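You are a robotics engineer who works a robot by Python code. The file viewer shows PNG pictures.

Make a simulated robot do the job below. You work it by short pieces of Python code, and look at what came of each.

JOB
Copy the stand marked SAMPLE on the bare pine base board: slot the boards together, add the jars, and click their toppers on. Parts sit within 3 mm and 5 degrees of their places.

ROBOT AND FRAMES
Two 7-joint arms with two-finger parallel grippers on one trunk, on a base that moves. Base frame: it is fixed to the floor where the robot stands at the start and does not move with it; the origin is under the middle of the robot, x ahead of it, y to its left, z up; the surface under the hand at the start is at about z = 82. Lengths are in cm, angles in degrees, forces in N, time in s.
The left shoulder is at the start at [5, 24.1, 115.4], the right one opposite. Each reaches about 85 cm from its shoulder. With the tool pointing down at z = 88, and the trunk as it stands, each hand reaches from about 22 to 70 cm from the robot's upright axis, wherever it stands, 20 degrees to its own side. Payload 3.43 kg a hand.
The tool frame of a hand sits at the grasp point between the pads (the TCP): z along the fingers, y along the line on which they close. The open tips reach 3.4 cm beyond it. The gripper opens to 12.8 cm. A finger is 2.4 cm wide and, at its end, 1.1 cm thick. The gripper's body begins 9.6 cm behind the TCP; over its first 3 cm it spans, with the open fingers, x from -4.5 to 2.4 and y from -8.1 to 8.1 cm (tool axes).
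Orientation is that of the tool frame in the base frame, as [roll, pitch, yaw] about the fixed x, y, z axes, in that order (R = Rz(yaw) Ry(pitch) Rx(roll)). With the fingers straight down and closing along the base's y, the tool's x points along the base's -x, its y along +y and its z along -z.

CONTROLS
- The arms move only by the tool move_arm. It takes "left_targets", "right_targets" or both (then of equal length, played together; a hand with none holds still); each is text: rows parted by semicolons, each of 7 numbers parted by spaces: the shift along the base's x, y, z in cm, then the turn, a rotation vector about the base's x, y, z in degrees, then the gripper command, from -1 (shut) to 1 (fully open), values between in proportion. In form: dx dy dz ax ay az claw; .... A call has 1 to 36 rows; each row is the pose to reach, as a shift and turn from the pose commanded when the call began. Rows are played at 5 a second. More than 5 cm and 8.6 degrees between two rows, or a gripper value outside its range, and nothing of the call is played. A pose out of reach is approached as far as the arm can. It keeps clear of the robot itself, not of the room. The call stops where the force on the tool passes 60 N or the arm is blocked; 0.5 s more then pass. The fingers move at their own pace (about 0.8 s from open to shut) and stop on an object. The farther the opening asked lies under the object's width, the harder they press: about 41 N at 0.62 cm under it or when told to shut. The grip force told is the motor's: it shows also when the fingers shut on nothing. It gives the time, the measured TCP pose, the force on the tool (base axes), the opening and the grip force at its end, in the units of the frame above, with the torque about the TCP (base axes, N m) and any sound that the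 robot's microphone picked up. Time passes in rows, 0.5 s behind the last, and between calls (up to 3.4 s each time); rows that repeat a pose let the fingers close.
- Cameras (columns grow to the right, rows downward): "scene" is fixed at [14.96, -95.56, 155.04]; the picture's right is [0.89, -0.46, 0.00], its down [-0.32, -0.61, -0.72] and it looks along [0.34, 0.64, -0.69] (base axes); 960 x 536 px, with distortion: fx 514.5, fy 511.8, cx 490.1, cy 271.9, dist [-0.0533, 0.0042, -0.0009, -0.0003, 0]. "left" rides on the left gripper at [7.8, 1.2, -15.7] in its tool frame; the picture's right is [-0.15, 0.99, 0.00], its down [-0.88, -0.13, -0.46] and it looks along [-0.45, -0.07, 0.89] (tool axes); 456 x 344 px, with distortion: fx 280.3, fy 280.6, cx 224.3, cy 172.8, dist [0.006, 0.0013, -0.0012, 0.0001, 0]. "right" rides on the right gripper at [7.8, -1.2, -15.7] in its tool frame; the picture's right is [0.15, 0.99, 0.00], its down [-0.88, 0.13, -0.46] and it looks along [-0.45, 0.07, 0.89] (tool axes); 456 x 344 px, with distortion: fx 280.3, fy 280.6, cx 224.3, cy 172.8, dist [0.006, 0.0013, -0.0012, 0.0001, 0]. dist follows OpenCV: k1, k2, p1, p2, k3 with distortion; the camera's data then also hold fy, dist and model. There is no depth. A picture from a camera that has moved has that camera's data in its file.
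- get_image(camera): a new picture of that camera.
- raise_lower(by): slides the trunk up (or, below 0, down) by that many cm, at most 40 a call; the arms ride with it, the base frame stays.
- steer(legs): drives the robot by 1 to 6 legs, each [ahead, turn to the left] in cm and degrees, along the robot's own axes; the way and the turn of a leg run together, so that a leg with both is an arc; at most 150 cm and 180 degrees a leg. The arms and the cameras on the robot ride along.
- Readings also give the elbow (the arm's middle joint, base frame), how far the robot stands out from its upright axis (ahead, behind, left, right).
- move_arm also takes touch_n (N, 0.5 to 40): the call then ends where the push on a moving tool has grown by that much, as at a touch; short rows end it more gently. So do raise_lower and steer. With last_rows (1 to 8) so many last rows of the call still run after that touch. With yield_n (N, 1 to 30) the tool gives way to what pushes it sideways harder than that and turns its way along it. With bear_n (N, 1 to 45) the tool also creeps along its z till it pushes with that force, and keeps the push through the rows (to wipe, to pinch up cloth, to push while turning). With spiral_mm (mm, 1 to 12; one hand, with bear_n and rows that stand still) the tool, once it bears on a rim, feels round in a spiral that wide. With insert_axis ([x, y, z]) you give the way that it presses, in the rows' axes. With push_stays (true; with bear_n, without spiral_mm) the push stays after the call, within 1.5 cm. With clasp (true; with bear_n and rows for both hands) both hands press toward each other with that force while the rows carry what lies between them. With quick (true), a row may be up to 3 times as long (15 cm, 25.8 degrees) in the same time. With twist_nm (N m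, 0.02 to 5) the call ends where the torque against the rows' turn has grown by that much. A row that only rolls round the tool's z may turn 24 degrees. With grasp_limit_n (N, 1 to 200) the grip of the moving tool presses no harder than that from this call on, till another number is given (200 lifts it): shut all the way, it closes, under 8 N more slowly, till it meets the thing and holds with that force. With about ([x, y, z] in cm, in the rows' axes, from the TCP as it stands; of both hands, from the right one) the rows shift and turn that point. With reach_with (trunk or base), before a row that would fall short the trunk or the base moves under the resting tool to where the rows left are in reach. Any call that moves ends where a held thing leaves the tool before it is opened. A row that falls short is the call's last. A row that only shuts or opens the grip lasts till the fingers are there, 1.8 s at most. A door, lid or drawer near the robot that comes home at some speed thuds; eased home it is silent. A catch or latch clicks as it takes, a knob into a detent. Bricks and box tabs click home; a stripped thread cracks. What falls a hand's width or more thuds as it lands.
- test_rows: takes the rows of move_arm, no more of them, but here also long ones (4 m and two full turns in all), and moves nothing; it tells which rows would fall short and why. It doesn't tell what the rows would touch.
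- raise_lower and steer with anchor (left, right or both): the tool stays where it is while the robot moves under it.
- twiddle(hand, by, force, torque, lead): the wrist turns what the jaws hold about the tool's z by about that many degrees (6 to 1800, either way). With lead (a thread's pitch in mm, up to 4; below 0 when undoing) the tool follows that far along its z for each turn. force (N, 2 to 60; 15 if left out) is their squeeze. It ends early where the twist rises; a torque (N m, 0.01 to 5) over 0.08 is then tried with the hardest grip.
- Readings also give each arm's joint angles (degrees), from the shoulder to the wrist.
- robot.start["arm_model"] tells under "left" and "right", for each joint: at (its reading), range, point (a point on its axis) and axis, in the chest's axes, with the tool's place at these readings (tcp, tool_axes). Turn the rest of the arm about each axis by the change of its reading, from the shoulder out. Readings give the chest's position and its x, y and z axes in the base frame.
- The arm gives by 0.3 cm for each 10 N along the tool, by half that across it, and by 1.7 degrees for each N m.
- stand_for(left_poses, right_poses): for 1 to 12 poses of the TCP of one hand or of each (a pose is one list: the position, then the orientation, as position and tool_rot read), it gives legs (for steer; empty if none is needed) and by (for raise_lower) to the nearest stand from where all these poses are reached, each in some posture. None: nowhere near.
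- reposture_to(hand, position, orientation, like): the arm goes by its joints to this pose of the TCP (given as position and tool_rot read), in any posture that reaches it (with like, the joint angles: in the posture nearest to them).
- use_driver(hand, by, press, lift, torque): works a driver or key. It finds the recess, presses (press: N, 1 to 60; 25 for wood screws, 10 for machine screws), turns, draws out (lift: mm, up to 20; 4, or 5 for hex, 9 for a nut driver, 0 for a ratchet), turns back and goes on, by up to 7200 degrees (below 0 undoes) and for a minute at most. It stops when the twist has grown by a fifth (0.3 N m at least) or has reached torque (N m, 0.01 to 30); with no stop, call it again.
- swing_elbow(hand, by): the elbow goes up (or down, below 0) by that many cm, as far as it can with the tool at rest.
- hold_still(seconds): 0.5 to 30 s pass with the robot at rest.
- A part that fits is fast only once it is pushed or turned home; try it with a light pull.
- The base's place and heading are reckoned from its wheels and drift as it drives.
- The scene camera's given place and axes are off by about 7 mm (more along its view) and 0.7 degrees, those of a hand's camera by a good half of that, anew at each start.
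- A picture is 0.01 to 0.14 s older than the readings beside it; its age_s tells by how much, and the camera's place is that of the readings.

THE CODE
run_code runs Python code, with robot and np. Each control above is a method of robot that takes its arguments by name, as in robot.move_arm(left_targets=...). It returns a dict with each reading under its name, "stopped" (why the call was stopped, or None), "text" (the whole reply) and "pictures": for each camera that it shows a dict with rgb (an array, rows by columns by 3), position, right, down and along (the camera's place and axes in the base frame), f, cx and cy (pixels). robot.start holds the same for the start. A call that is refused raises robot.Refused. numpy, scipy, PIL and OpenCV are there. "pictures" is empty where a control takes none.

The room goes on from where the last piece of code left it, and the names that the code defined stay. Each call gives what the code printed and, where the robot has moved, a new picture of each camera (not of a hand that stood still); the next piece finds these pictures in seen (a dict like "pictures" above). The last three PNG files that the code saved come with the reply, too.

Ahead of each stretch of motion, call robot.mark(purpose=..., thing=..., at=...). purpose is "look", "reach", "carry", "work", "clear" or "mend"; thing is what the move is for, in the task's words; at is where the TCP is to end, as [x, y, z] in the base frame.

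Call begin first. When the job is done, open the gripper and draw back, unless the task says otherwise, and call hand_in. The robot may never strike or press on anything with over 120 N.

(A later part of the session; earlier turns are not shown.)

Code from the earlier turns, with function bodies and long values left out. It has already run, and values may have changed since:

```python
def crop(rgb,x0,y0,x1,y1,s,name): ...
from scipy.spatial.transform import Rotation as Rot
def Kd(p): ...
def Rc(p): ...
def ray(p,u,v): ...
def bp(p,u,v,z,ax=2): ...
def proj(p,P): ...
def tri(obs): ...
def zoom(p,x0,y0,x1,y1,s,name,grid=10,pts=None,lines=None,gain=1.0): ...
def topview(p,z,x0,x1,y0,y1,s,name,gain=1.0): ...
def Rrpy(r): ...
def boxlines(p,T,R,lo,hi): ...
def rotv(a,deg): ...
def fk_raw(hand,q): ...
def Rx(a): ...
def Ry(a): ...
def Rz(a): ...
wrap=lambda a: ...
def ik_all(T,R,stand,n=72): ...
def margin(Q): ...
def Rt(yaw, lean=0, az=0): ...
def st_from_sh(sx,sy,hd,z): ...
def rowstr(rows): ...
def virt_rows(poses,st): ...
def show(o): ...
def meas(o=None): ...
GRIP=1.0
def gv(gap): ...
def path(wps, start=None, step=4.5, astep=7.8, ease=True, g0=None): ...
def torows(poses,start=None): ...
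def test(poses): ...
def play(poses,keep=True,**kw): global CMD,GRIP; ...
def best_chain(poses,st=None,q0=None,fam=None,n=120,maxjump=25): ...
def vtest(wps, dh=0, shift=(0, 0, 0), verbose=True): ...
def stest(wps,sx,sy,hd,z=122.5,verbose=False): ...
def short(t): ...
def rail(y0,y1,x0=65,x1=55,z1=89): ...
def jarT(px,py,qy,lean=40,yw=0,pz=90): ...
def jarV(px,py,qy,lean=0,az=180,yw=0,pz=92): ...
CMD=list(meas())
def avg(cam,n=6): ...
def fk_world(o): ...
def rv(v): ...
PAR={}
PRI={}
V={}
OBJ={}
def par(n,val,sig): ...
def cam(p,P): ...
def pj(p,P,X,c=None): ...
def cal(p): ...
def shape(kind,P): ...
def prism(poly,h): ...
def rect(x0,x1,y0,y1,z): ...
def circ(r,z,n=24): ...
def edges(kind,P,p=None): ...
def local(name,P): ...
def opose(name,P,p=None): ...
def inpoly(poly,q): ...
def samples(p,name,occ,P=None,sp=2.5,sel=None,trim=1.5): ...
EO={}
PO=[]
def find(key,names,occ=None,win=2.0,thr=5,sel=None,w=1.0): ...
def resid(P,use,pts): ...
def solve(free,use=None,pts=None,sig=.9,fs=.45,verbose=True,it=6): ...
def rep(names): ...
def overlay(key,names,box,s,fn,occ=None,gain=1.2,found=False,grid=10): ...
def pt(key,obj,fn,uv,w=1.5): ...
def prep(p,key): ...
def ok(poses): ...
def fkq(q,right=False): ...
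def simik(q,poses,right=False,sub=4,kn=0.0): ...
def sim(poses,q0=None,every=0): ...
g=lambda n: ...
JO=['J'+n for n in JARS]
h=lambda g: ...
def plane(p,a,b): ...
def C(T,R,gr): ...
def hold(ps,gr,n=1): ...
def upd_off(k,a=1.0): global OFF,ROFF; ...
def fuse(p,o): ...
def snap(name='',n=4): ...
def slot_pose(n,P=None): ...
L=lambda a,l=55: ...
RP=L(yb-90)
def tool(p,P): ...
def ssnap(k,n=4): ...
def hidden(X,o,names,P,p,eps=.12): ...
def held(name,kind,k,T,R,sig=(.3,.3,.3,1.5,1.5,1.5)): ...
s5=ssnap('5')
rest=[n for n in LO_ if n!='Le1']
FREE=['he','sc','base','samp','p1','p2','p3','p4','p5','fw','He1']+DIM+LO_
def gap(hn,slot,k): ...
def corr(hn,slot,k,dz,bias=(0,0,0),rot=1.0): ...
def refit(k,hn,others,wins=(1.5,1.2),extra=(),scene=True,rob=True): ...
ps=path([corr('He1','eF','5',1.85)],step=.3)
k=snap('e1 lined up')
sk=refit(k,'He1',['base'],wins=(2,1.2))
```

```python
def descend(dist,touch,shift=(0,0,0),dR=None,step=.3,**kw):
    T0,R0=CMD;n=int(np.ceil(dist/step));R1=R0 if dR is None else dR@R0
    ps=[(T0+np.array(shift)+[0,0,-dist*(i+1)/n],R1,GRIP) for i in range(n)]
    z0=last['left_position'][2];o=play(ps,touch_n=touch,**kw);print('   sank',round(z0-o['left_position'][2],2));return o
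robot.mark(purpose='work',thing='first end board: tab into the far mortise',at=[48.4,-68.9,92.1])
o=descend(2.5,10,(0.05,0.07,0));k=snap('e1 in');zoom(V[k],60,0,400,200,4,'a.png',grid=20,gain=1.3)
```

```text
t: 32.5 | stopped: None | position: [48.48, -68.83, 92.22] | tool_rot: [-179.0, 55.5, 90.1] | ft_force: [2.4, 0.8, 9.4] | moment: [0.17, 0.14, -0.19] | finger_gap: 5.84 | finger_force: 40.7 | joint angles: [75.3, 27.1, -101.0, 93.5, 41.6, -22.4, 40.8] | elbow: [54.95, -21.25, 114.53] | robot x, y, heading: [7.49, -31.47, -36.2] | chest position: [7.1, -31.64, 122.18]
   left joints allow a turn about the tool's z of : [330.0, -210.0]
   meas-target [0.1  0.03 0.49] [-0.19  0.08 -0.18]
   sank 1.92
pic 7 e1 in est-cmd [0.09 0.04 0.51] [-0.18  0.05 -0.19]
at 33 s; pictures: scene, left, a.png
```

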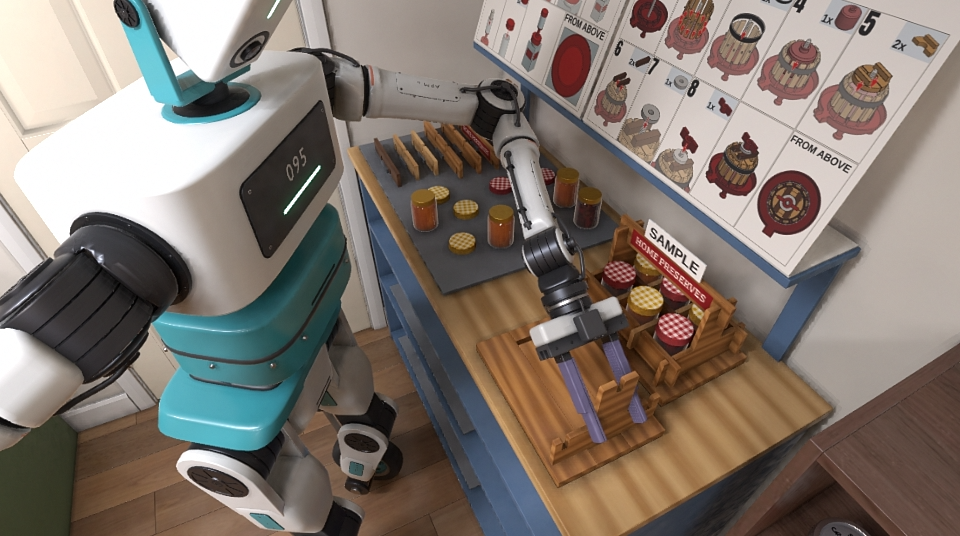

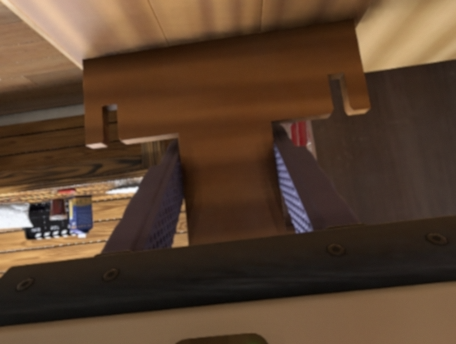

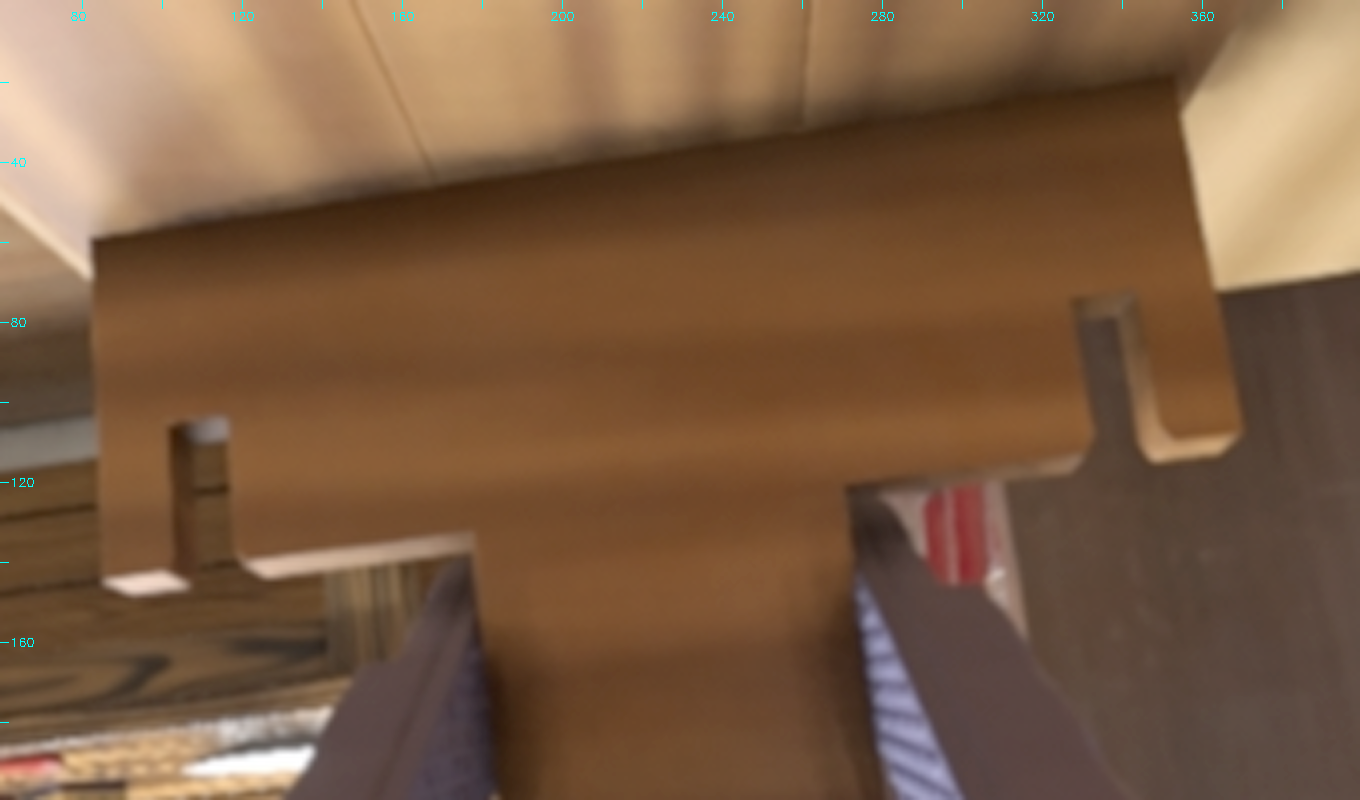

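```python
T0,R0=CMD
o=play([(T0+[0,0,-.3],R0,-1),(T0+[0,0,-.55],R0,-1)]+[(T0+[0,0,-.55],R0,-1)]*2)
k=snap('e1 pressed');PRI['p'+k]=(np.zeros(6),np.array([.08]*3+[.08]*3));sk=refit(k,'He1',['base'],wins=(2,1.2));gap('He1','eF',k)
```

```text
t: 33.4 | stopped: None | position: [48.48, -68.87, 92.22] | tool_rot: [-179.2, 55.4, 89.9] | ft_force: [1.1, 1.7, 16.6] | moment: [0.28, -0.03, 0.11] | finger_gap: 5.84 | finger_force: 40.5 | joint angles: [75.2, 27.0, -101.0, 93.3, 41.6, -22.4, 40.7] | elbow: [55.0, -21.33, 114.58] | robot x, y, heading: [7.49, -31.47, -36.2] | chest position: [7.14, -31.68, 122.08]
   left_mean force : [2.16, 3.07, 15.76]
   right_mean force : [-0.1, 0.44, 0.06]
   left joints allow a turn about the tool's z of : [330.0, -210.0]
   meas-target [ 0.1  -0.01  1.04] [-0.09 -0.03 -0.22]
pic 8 e1 pressed est-cmd [ 0.12 -0.01  1.  ] [-0.15 -0.07 -0.19]
n 2238 median|r| 0.172
p8 [ 0.001  0.052  0.086  0.038  0.015 -0.012] ± [0.03 0.02 0.02 0.07 0.08 0.07]
He1 [-0.153 -0.002  0.01   0.118 -0.245 -0.636] ± [0.   0.01 0.   0.06 0.03 0.05]
held-slot [-0.011 -0.001  0.046] rot [-0.15 -0.06 -0.11]
at 33 s; pictures: scene
```

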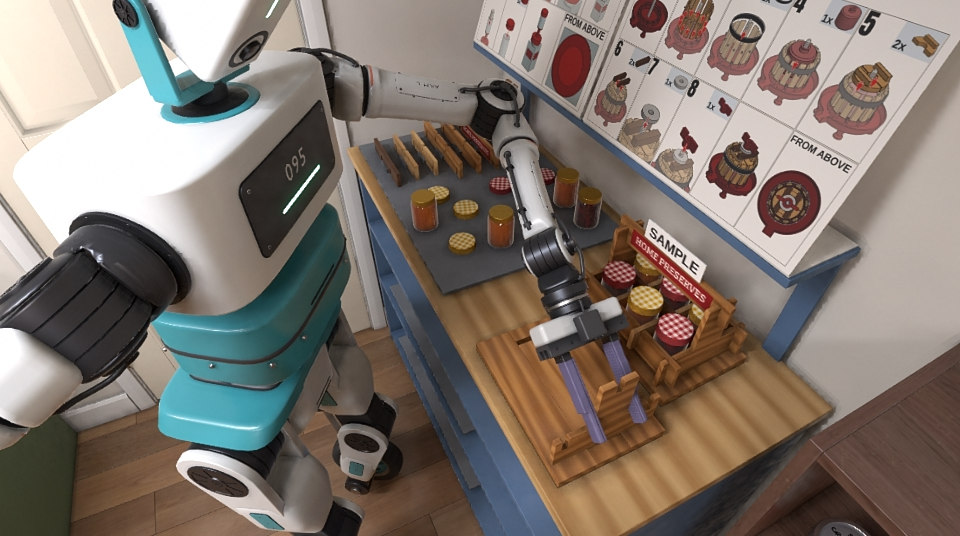

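```python
T0,R0=CMD
o=play([(T0+[0,0,.6],R0,-1),(T0+[0,0,1.1],R0,-1)]+[(T0+[0,0,1.4],R0,-1)]*3)
k=snap('e1 pulled');PRI['p'+k]=(np.zeros(6),np.array([.08]*3+[.08]*3));sk=refit(k,'He1',['base'],wins=(2,1.2));gap('He1','eF',k)
zoom(V[k],60,0,400,200,4,'a.png',grid=20,gain=1.3);overlay(sk,['He1','base'],(520,340,690,500),7,'b.png')
```

```text
t: 34.7 | stopped: None | position: [48.34, -68.96, 92.57] | tool_rot: [-179.0, 55.2, 90.0] | ft_force: [-0.3, -0.3, -1.1] | moment: [-0.03, -0.03, -0.03] | finger_gap: 5.84 | finger_force: 40.9 | joint angles: [76.0, 27.2, -101.1, 94.0, 42.6, -22.9, 40.5] | elbow: [54.96, -21.44, 114.91] | robot x, y, heading: [7.49, -31.47, -36.2] | chest position: [7.19, -31.79, 122.24]
   left_mean force : [0.72, -0.18, -1.38]
   right_mean force : [-0.07, -0.2, -0.26]
   left joints allow a turn about the tool's z of : [330.0, -210.0]
   meas-target [-0.04 -0.1  -0.01] [ 0.11  0.08 -0.28]
pic 9 e1 pulled est-cmd [ 0.03 -0.06  0.02] [ 0.09  0.07 -0.23]
n 2726 median|r| 0.207
p9 [ 0.018  0.092  0.02   0.041  0.016 -0.01 ] ± [0.03 0.02 0.02 0.07 0.08 0.07]
He1 [-0.156  0.003  0.01   0.136 -0.216 -0.66 ] ± [0.   0.01 0.   0.06 0.02 0.04]
held-slot [-0.114  0.032  0.398] rot [ 0.11  0.11 -0.17]
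at 35 s; pictures: scene, left, a.png, b.png
```

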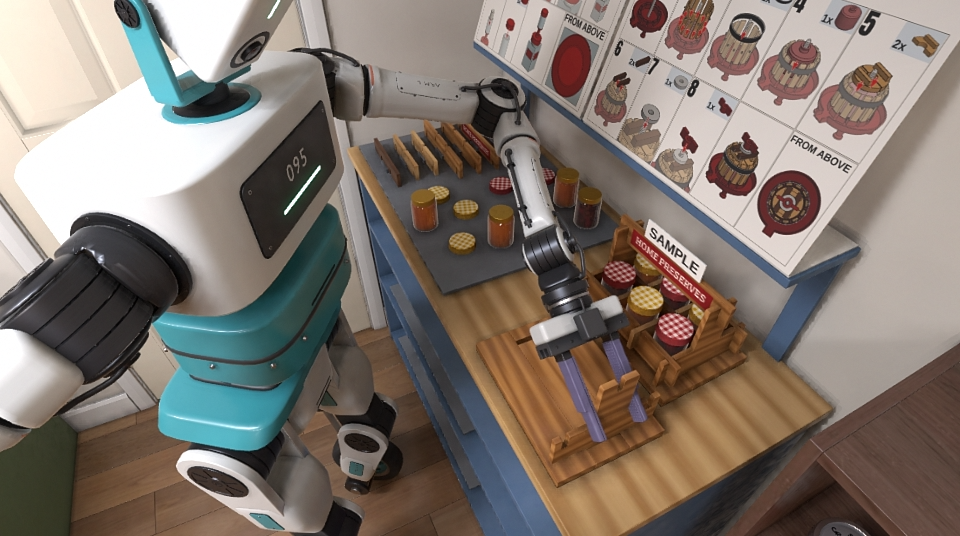

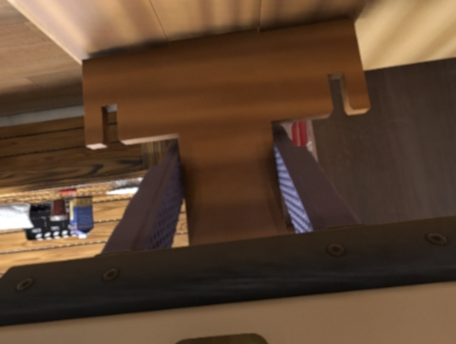

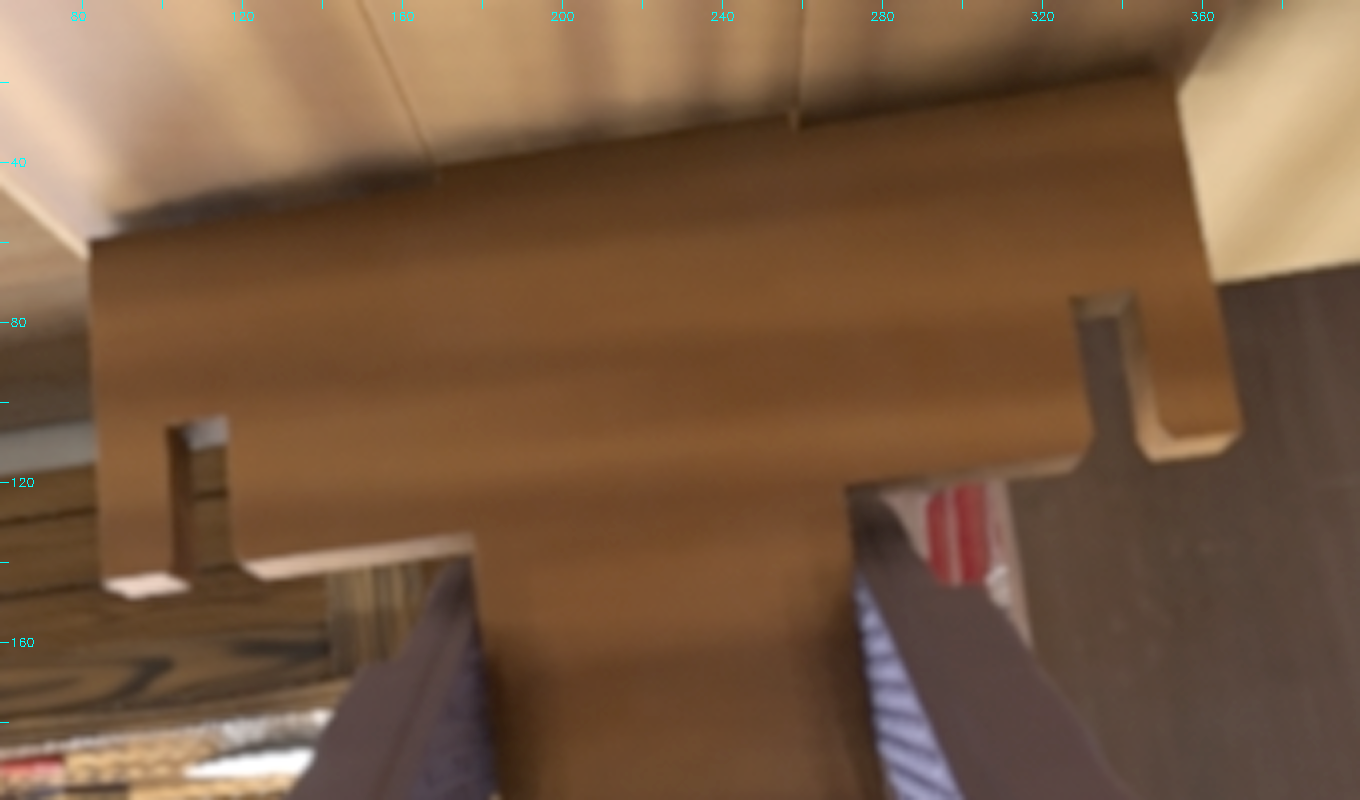

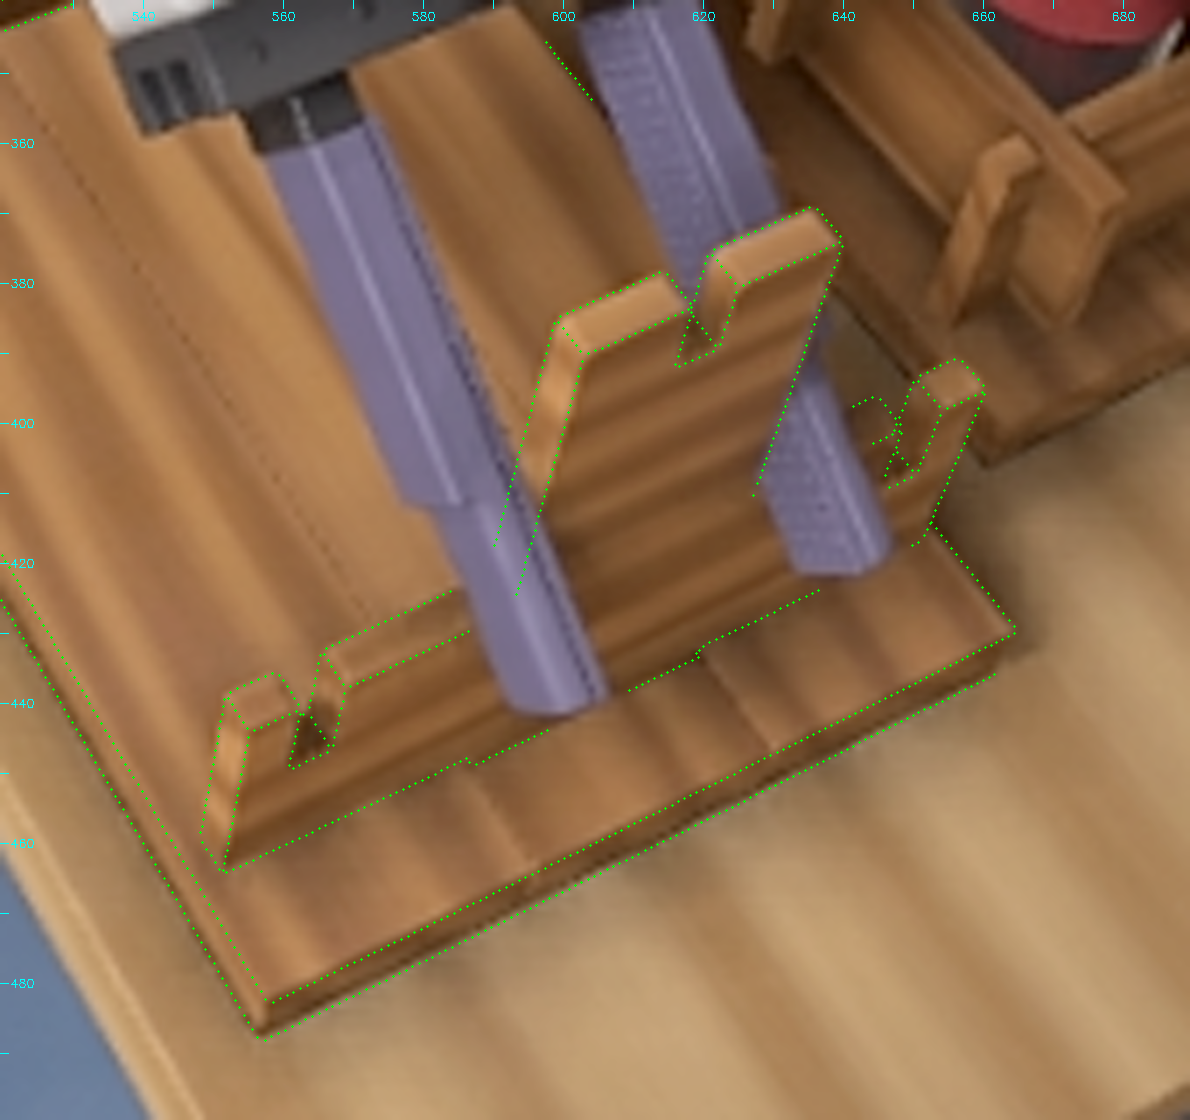

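```python
T0,R0=CMD;SEAT=T0+[0.06,0.02,-.36]
o=play([(SEAT,R0,-1),(SEAT+[0,0,-.7],R0,-1),(SEAT+[0,0,-1.4],R0,-1)]+[(SEAT+[0,0,-1.9],R0,-1)]*2)
print(o['text'][:400])
```

```text
t: 35.7 | stopped: None | position: [48.4, -68.89, 92.17] | tool_rot: [-179.8, 56.4, 89.3] | ft_force: [1.9, 4.2, 26.9] | moment: [0.19, -0.04, 0.11] | finger_gap: 5.84 | finger_force: 40.2 | joint angles: [74.1, 27.0, -100.1, 92.9, 40.6, -21.9, 40.3] | elbow: [54.78, -21.26, 114.03] | robot x, y, heading: [7.49, -31.47, -36.2] | chest position: [7.1, -31.5, 122.21]
   left joints allow a turn about the tool's z of : [330.0, -210.0]
   meas-target [-0.04 -0.05  1.85] [-1.09 -0.36 -0.32]
t: 35.7
left_position: [48.4, -68.89, 92.17]
left_tool_rot: [-179.8, 56.4, 89.3]
left_ft_force: [1.9, 4.2, 26.9]
left_moment: [0.19, -0.04, 0.11]
left_finger_gap: 5.84
left_finger_force: 40.2
left_joint angles: [74.1, 27.0, -100.1, 92.9, 40.6, -21.9, 40.3]
left_elbow: [54.78, -21.26, 114.03]
right_position: [-6.08, -81.85, 103.06]
right_tool_rot: [179.8, 0.2, 113.7]
right_ft_force: [0.6, -0.4, 0.2
at 36 s; pictures: scene, left
```

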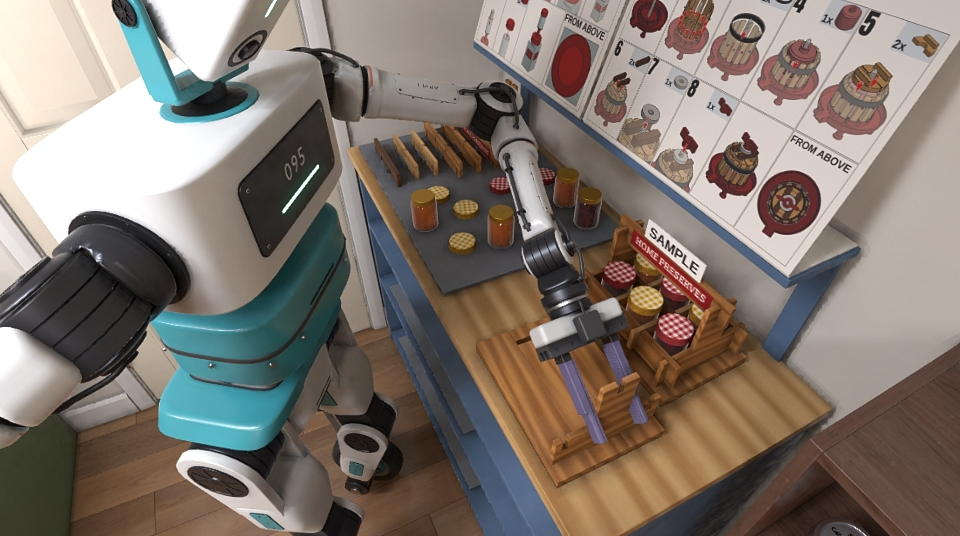

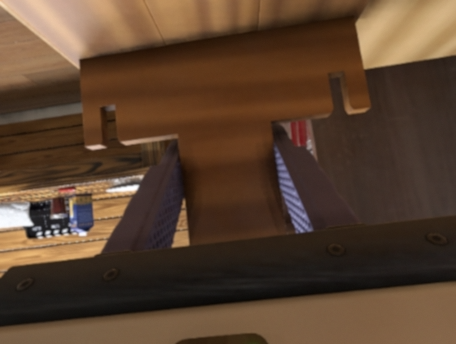

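```python
R0=CMD[1];g9=gv(9)
ps=[(SEAT+[0,0,-.1],R0,-1),(SEAT+[0,0,-.1],R0,gv(7.5))]
ps+=path([(SEAT-6*R0[:,2],R0,g9),([51,-44,100],L(-85,50),g9),([57,-25,101],L(-65,40),g9),([63,-5,100],L(-35,35),g9)],start=ps[-1][:2],g0=gv(8))[:-1]
e=PAR['Le2'];yw=88.5-90;RE=Rt(yw,55,yw);G=e[:3]+[0,0,8.5];OFF=np.array([-.07,0.1,0.03]);ROFF=np.array([-.2,0,-.2])
w=[(SEAT-6*R0[:,2],R0,g9),([51,-44,100],L(-85,50),g9),([57,-25,101],L(-65,40),g9),([63,-5,100],L(-35,35),g9),([68,13,99],L(-8,45),g9),C(G-7*RE[:,2],RE,g9)]
ps=ps[:2]+path(w,start=ps[1][:2],g0=gv(8))
ps2=path([C(G,RE,g9)],start=ps[-1][:2],g0=g9,step=3);ps2+=hold(ps2[-1],-1)
sim(ps+ps2)
if ok(ps+ps2):
    robot.mark(purpose='clear',thing='first end board',at=(SEAT-6*R0[:,2]).tolist());o=play(ps[:5]) if 0 else None
    robot.mark(purpose='reach',thing='second end board',at=G.tolist())
    o=play(ps);k=snap('e2 pre');zoom(V[k],60,0,400,260,4,'a.png',grid=20)
```

```text
SIM n 30 err 0.0 margins [ 49.   9.  19.   4.  66.  63. 130.] end [ 121.  119. -128.   70.   98.  -22.  -22.] elbow xmax 56.0 zmin 114.0 maxstep 9.0
TEST 30 every row is in reach
t: 42.1 | stopped: None | position: [75.31, 19.21, 96.73] | tool_rot: [179.8, 54.8, 178.6] | ft_force: [-0.6, -0.3, 0.3] | moment: [0.02, 0.0, 0.0] | finger_gap: 9.01 | finger_force: 0.1 | joint angles: [113.1, 130.2, -113.4, 84.7, 86.9, -29.3, -13.7] | elbow: [26.52, 14.77, 114.02] | robot x, y, heading: [7.49, -31.47, -36.2] | chest position: [7.16, -31.74, 122.23]
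   left joints allow a turn about the tool's z of : [150.0, -190.0]
   meas-target [ 0.29  0.07 -0.11] [-0.08  0.2   0.06]
pic 10 e2 pre est-cmd [ 0.23  0.03 -0.08] [-0.05  0.13  0.11]
at 42 s; pictures: scene, left, a.png
```

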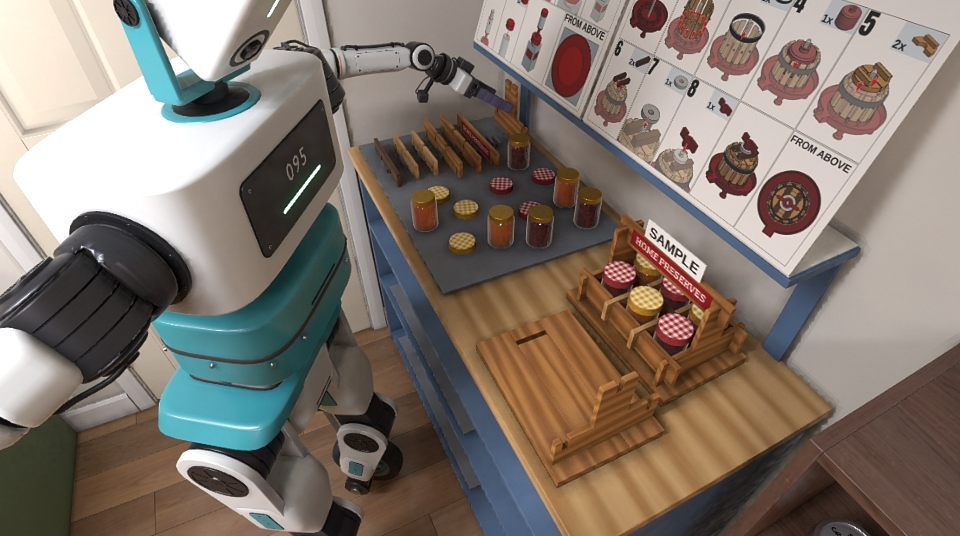

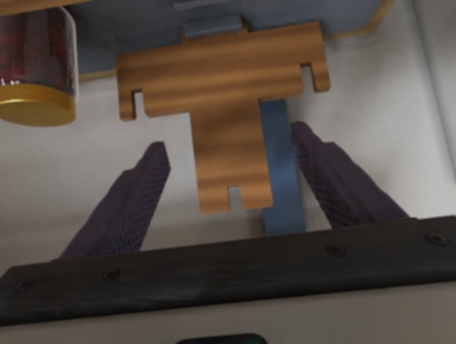

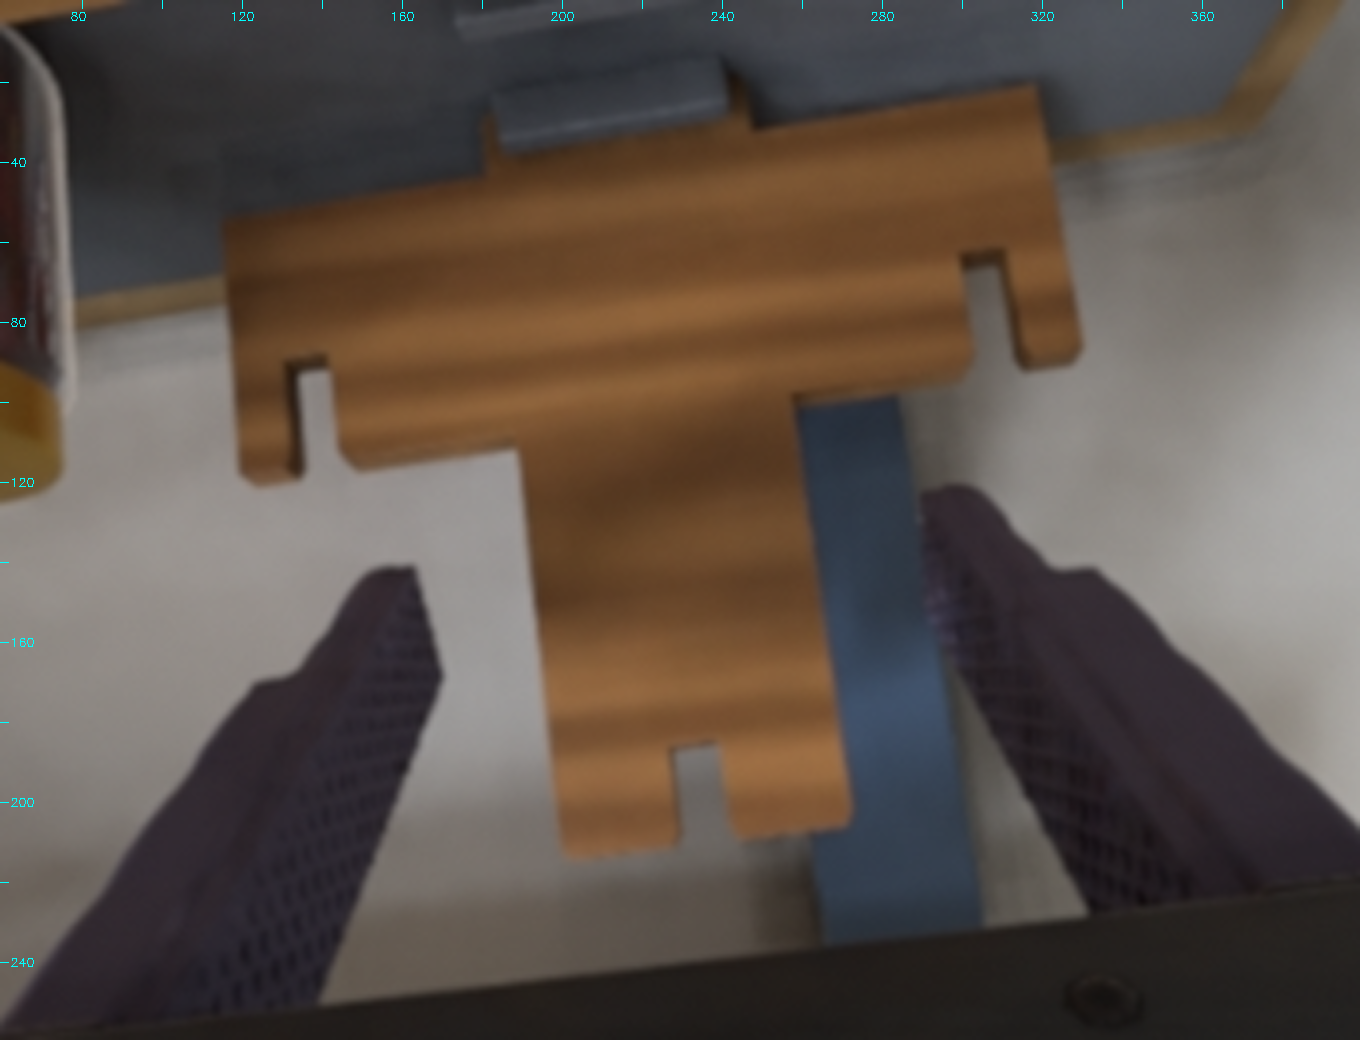

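```python
for key in ['9','s9','8','s8']:
    for u in [u for u in EO if u[0]==key]: EO.pop(u)
for win in(2.5,1.2):
    find('10',['Le2'],occ=['Le2','Ls']+JO,win=win);solve(['p10','Le2'],use=[u for u in EO if u[1]=='Le2'],it=4)
find('10',['fing'],win=1.2,thr=8,w=1.0)
rep(['p10','Le2'])
e=PAR['Le2'];yw=e[5]-90;RE=Rt(yw,55,yw);G=e[:3]+[0,0,8.5];upd_off('10',.6);print(OFF,ROFF)
ps=path([C(G,RE,g9)],step=3);ps+=hold(ps[-1],-1)
if ok(ps):
    o=play(ps);k=snap('e2 gripped')
    held('He2','end',k,*opose('Le2',PAR))
    for win in(3,1.2):
        find(k,['He2'],occ=['He2','Ls']+JO,win=win,thr=4);solve(['He2'],use=[(k,'He2')],it=4)
    rep(['He2']);overlay(k,['He2'],(60,0,400,260),4,'a.png',occ=['He2','Ls'])
```

```text
n 602 median|r| 0.136
n 617 median|r| 0.13
p10 [-0.038  0.077 -0.009  0.012  0.006  0.006] ± [0.03 0.01 0.02 0.05 0.06 0.06]
Le2 [80.686 19.083 84.351  0.009 -0.178 88.422] ± [0.03 0.01 0.02 0.06 0.22 0.15]
[ 0.089  0.104 -0.04 ] [-0.105  0.083 -0.011]
TEST 5 every row is in reach
t: 44.4 | stopped: None | position: [80.68, 19.02, 92.88] | tool_rot: [-179.8, 54.8, 178.6] | ft_force: [0.1, 1.1, 0.0] | moment: [-0.02, 0.03, -0.03] | finger_gap: 5.78 | finger_force: 40.5 | joint angles: [125.1, 120.8, -127.5, 69.6, 94.7, -25.0, -22.6] | elbow: [32.28, 13.38, 112.93] | robot x, y, heading: [7.49, -31.47, -36.2] | chest position: [7.16, -31.74, 122.23]
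   left joints allow a turn about the tool's z of : [150.0, -230.0]
   meas-target [ 0.08  0.04 -0.01] [-0.22  0.29  0.  ]
pic 11 e2 gripped est-cmd [ 0.04 -0.03 -0.03] [-0.2   0.23 -0.03]
n 368 median|r| 0.123
n 409 median|r| 0.128
He2 [-0.134 -0.043  0.034  0.301 -0.032  0.351] ± [0.01 0.02 0.01 0.24 0.06 0.12]
at 44 s; pictures: scene, left, a.png
```

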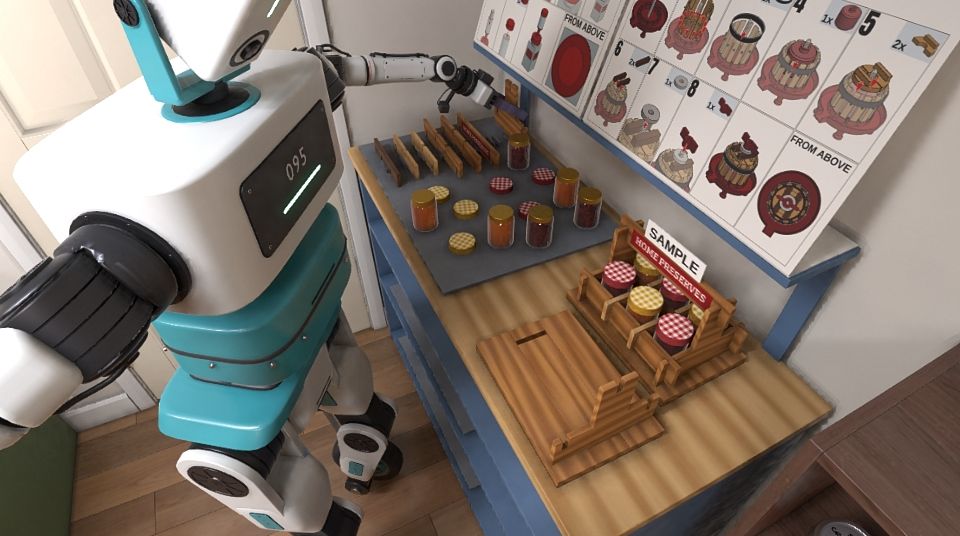

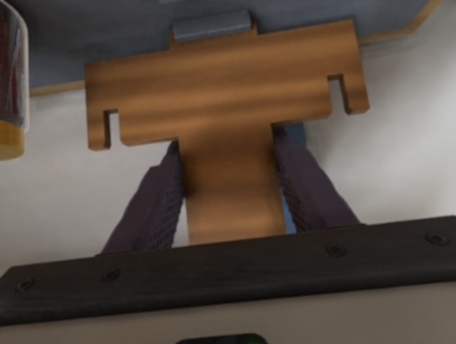

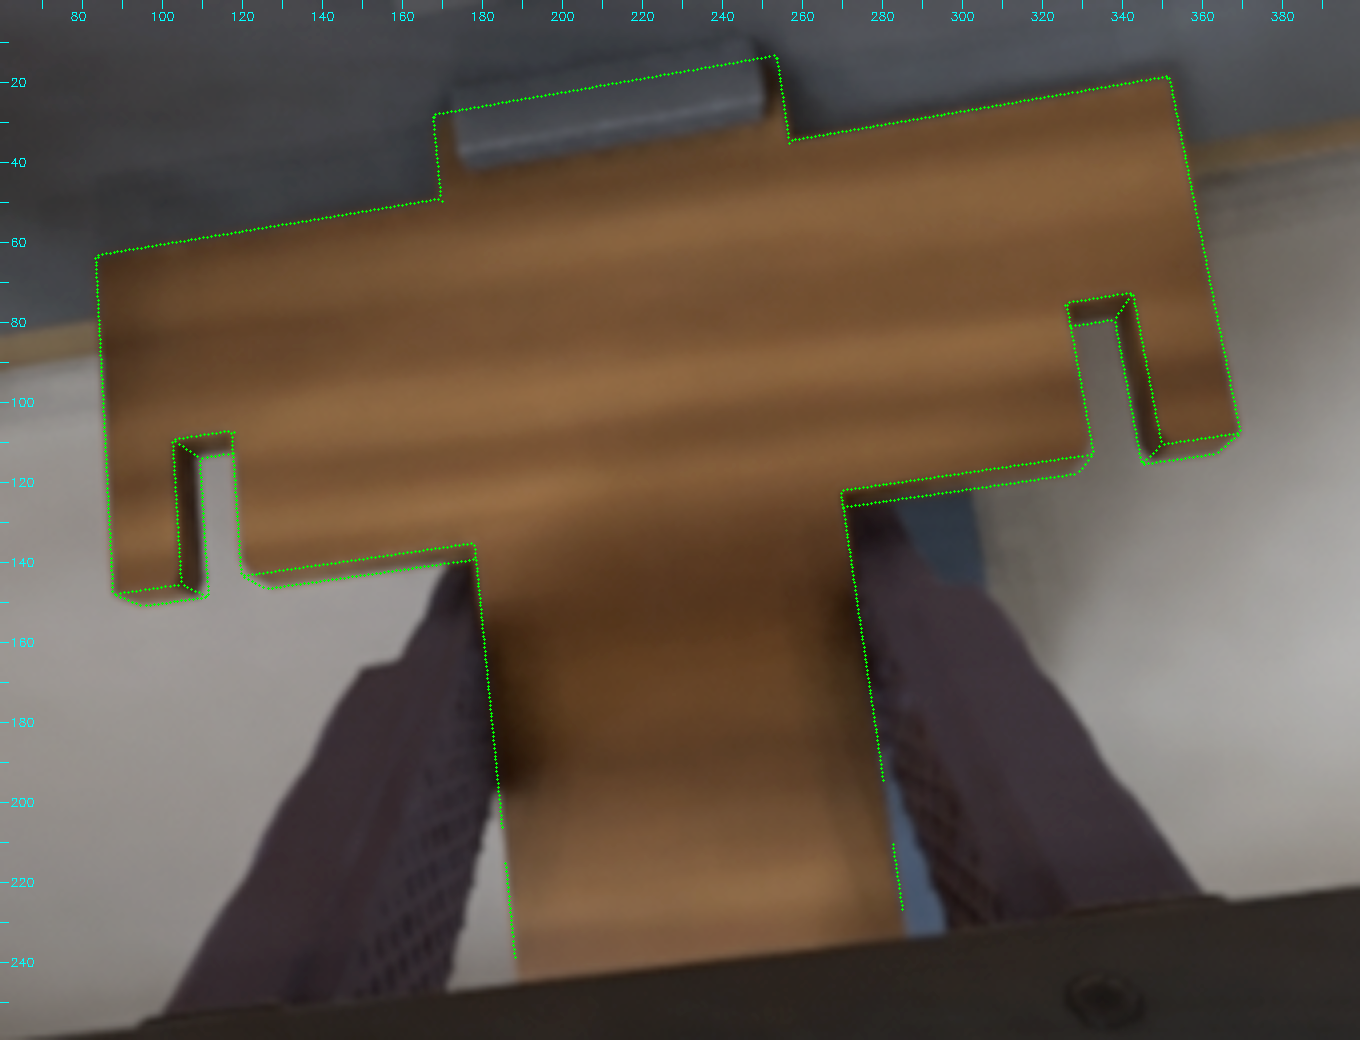

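```python
def tool_for(hn,slot,dz,flip=None,near=None):
    # tool pose that puts the held part dz over its slot; of the two ways round, the one nearest to 'near'
    o=OBJ[hn];q=PAR[hn];t=o['T0']+o['R0']@q[:3];r=o['R0']@rv([q[3],q[4],0])@rv([0,0,q[5]]);Ts,Rs=slot_pose(slot)
    c=[Rs@r.T,Rs@Rz(180)@r.T];R=min(c,key=lambda R:Rot.from_matrix(R@near.T).magnitude())
    return Ts+[0,0,dz]-R@t,R
PT,PR=tool_for('He2','eN',2.1,near=RP);print(PT)
OFF=np.array([0.08,0.03,-.05]);ROFF=np.array([0,-.05,-.2])
T0,R0=CMD
ps=path([(T0+[0,0,2.0],R0,-1)],step=1.2,ease=False)
ps+=path([(T0+[-2.7,0,3.6],R0,-1),(T0+[-5.7,0,5.8],R0,-1),([68,18.5,99.3],R0,-1),([65,11,101.5],L(-15),-1),([63,-6,102],L(-55),-1),([57,-24,101.5],L(-82),-1),([51,-39,99],PR,-1),(PT+[0,0.5,1.5],PR,-1),C(PT,PR,-1)],start=ps[-1][:2])
sim(ps)
if ok(ps):
    robot.mark(purpose='carry',thing='second end board',at=(PT-[0,0,2.1]).tolist())
    o=play(ps);k=snap('e2 above mortise')
    OBJ['eF']=dict(kind='end',mode='w',pose='base',slot='eF',adj='AeF');par('AeF',np.zeros(6),[.05,.03,.02,1.5,.05,.4])
    PRI['p'+k]=(np.zeros(6),np.array([.06]*3+[.06]*3));sk=refit(k,'He2',['base','eF'],wins=(4,2,1.2),extra=['AeF']);gap('He2','eN',k)
    overlay(k,['He2','base','eF'],(60,0,400,160),4,'a.png',gain=1.5);overlay(sk,['He2','base','eF'],(465,260,690,500),5,'b.png')
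```

```text
[ 49.036 -46.802  94.244]
SIM n 24 err 0.0 margins [ 47.   0.  22.  11.  42.  64. 114.] end [  79.   69. -110.  127.   42.  -16.   29.] elbow xmax 52.0 zmin 113.0 maxstep 28.0
TEST 24 every row is in reach
t: 50.2 | stopped: None | position: [49.14, -46.84, 94.15] | tool_rot: [-179.7, 55.1, 88.7] | ft_force: [0.3, 0.9, -1.4] | moment: [0.02, -0.03, -0.02] | finger_gap: 5.78 | finger_force: 41.0 | joint angles: [75.8, 69.0, -106.3, 126.8, 46.5, -16.2, 24.1] | elbow: [51.9, 0.13, 118.88] | robot x, y, heading: [7.49, -31.47, -36.2] | chest position: [7.16, -31.74, 122.26]
   left joints allow a turn about the tool's z of : [280.0, -170.0]
   meas-target [ 0.18 -0.01 -0.14] [-0.12 -0.01 -0.1 ]
pic 12 e2 above mortise est-cmd [ 0.12 -0.02 -0.18] [-0.07 -0.   -0.13]
n 1442 median|r| 0.168
p12 [-0.005  0.031  0.025  0.015  0.003  0.003] ± [0.02 0.02 0.02 0.06 0.05 0.05]
He2 [-0.137 -0.036  0.029  0.275  0.014  0.326] ± [0.01 0.01 0.01 0.13 0.04 0.08]
AeF [-0.002  0.042  0.005 -0.127  0.004  0.027] ± [0.02 0.02 0.02 0.14 0.05 0.15]
held-slot [ 0.026 -0.017  1.989] rot [-0.08  0.1   0.04]
at 50 s; pictures: scene, left, a.png, b.png
```

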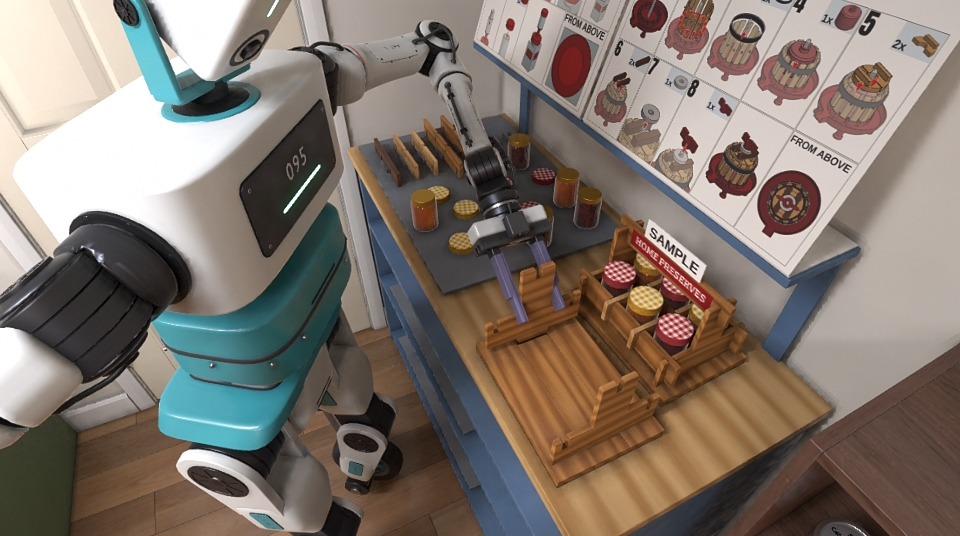

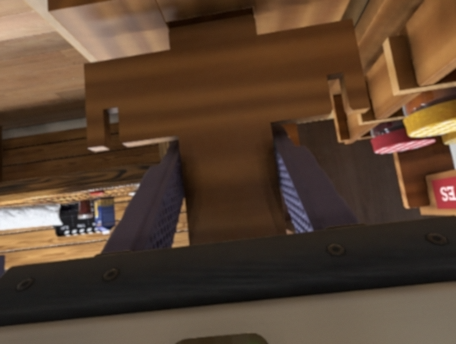

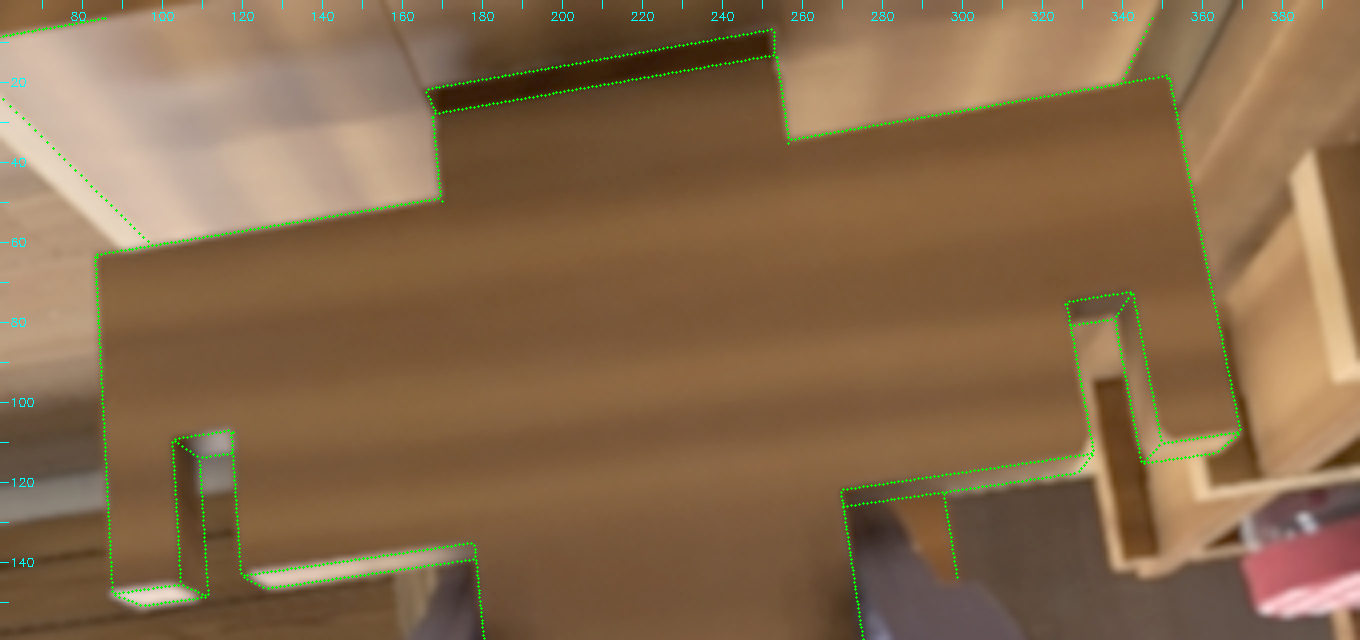

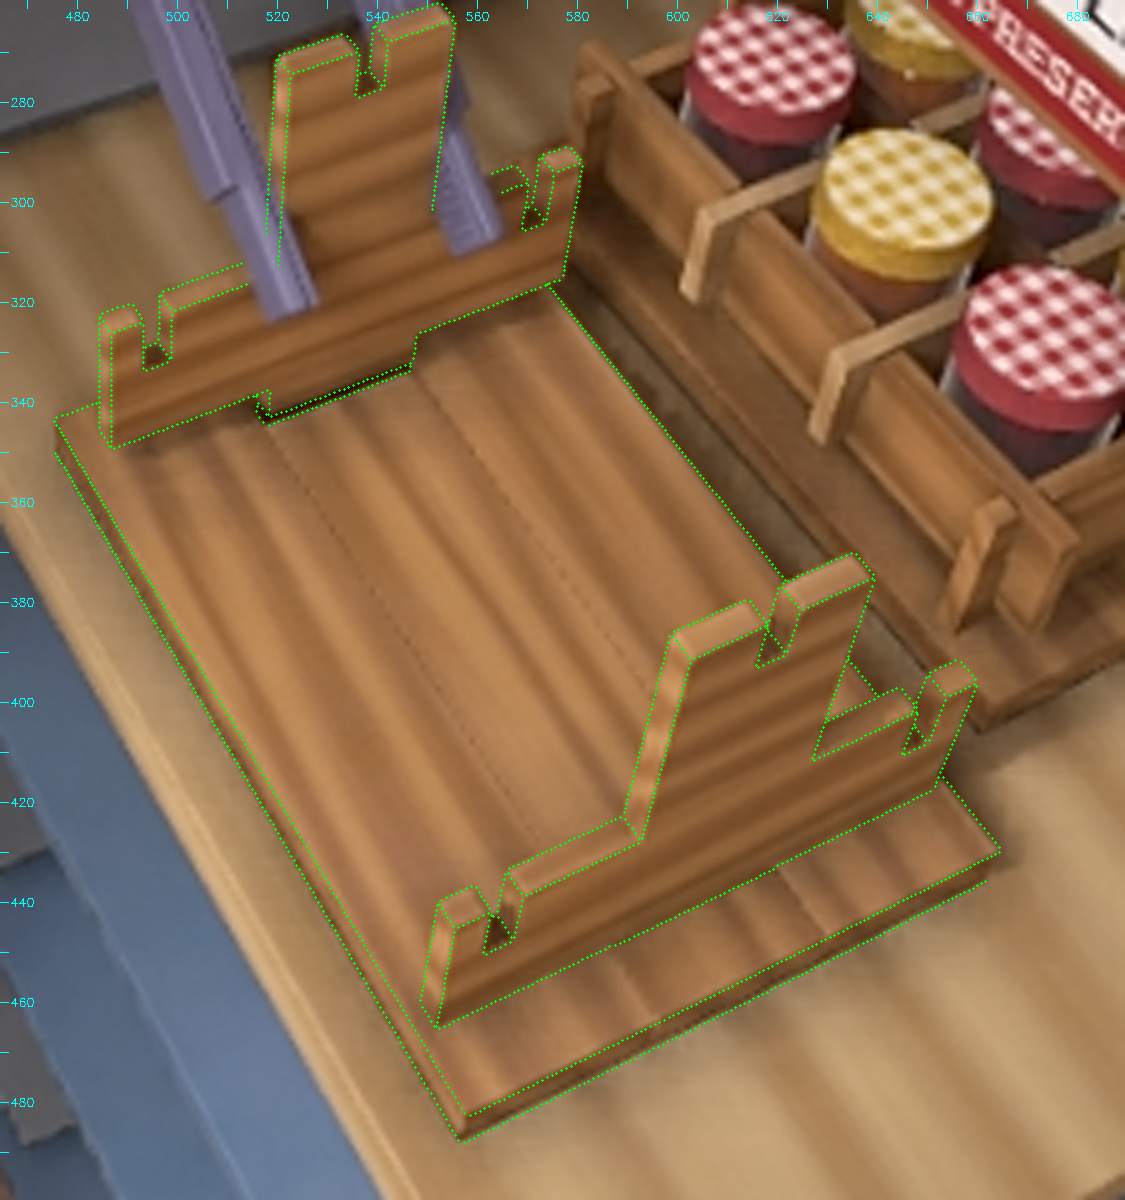

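```python
robot.mark(purpose='work',thing='second end board: tab into the near mortise',at=(PT-[0,0,2.1]).tolist())
T0=CMD[0].copy();o=descend(2.9,16,step=.42);k=snap('e2 in');PRI['p'+k]=(np.zeros(6),np.array([.06]*3+[.06]*3));sk=refit(k,'He2',['base','eF'],wins=(2,1.2));gap('He2','eN',k);print(CMD[0]-T0)
```

```text
t: 51.7 | stopped: stopped in row 5 (left hand): the force on the tool changed by as much as was asked; the commanded pose now lies on the row's line, as far along as the tool got | position: [48.91, -46.83, 93.63] | tool_rot: [-180.0, 55.1, 88.4] | ft_force: [0.5, 0.3, 0.2] | moment: [0.01, -0.05, 0.0] | finger_gap: 5.78 | finger_force: 41.0 | joint angles: [74.2, 68.9, -105.5, 126.5, 45.1, -16.0, 24.6] | elbow: [52.02, 0.61, 118.27] | robot x, y, heading: [7.48, -31.47, -36.2] | chest position: [7.14, -31.73, 122.24]
   left joints allow a turn about the tool's z of : [280.0, -170.0]
   stopped in row 5 (left hand) : the force on the tool changed by as much as was asked; the commanded pose now lies on the row's line, as far along as the tool got
   meas-target [-0.05  0.    2.24] [-0.12 -0.19 -0.15]
   sank 0.52
pic 13 e2 in est-cmd [0.03 0.03 0.03] [ 0.05  0.07 -0.07]
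n 1825 median|r| 0.202
p13 [ 0.058  0.     0.003  0.019 -0.007  0.007] ± [0.02 0.02 0.02 0.06 0.05 0.06]
He2 [-0.134 -0.026  0.027  0.293  0.035  0.278] ± [0.   0.01 0.   0.1  0.03 0.07]
held-slot [-0.029  0.011  1.511] rot [-0.06 -0.   -0.09]
[-0.046  0.002 -0.664]
at 52 s; pictures: scene, left
```

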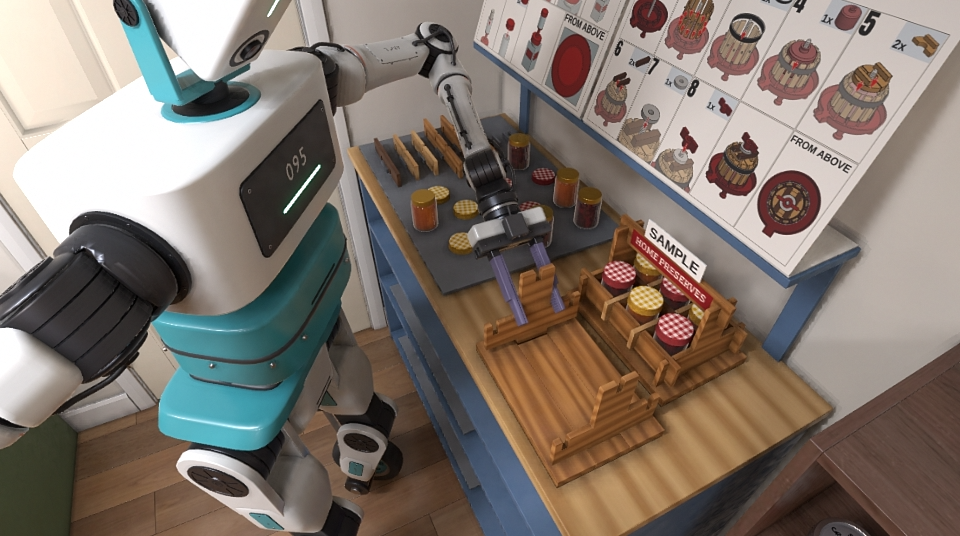

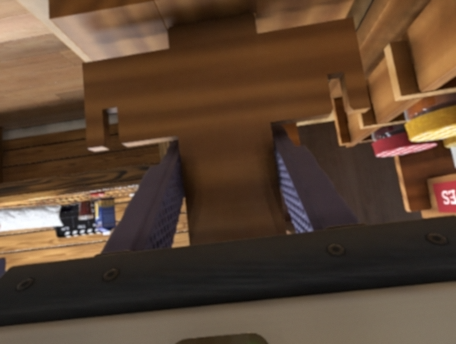

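```python
zoom(V['13'],150,0,280,50,10,'a.png',gain=1.8,grid=5);zoom(V['s13'],505,318,560,352,20,'b.png',gain=1.5,grid=5);overlay('13',['He2','base'],(150,0,280,50),10,'c.png',gain=1.8)
```

```text
at 52 s; pictures: a.png, b.png, c.png
```

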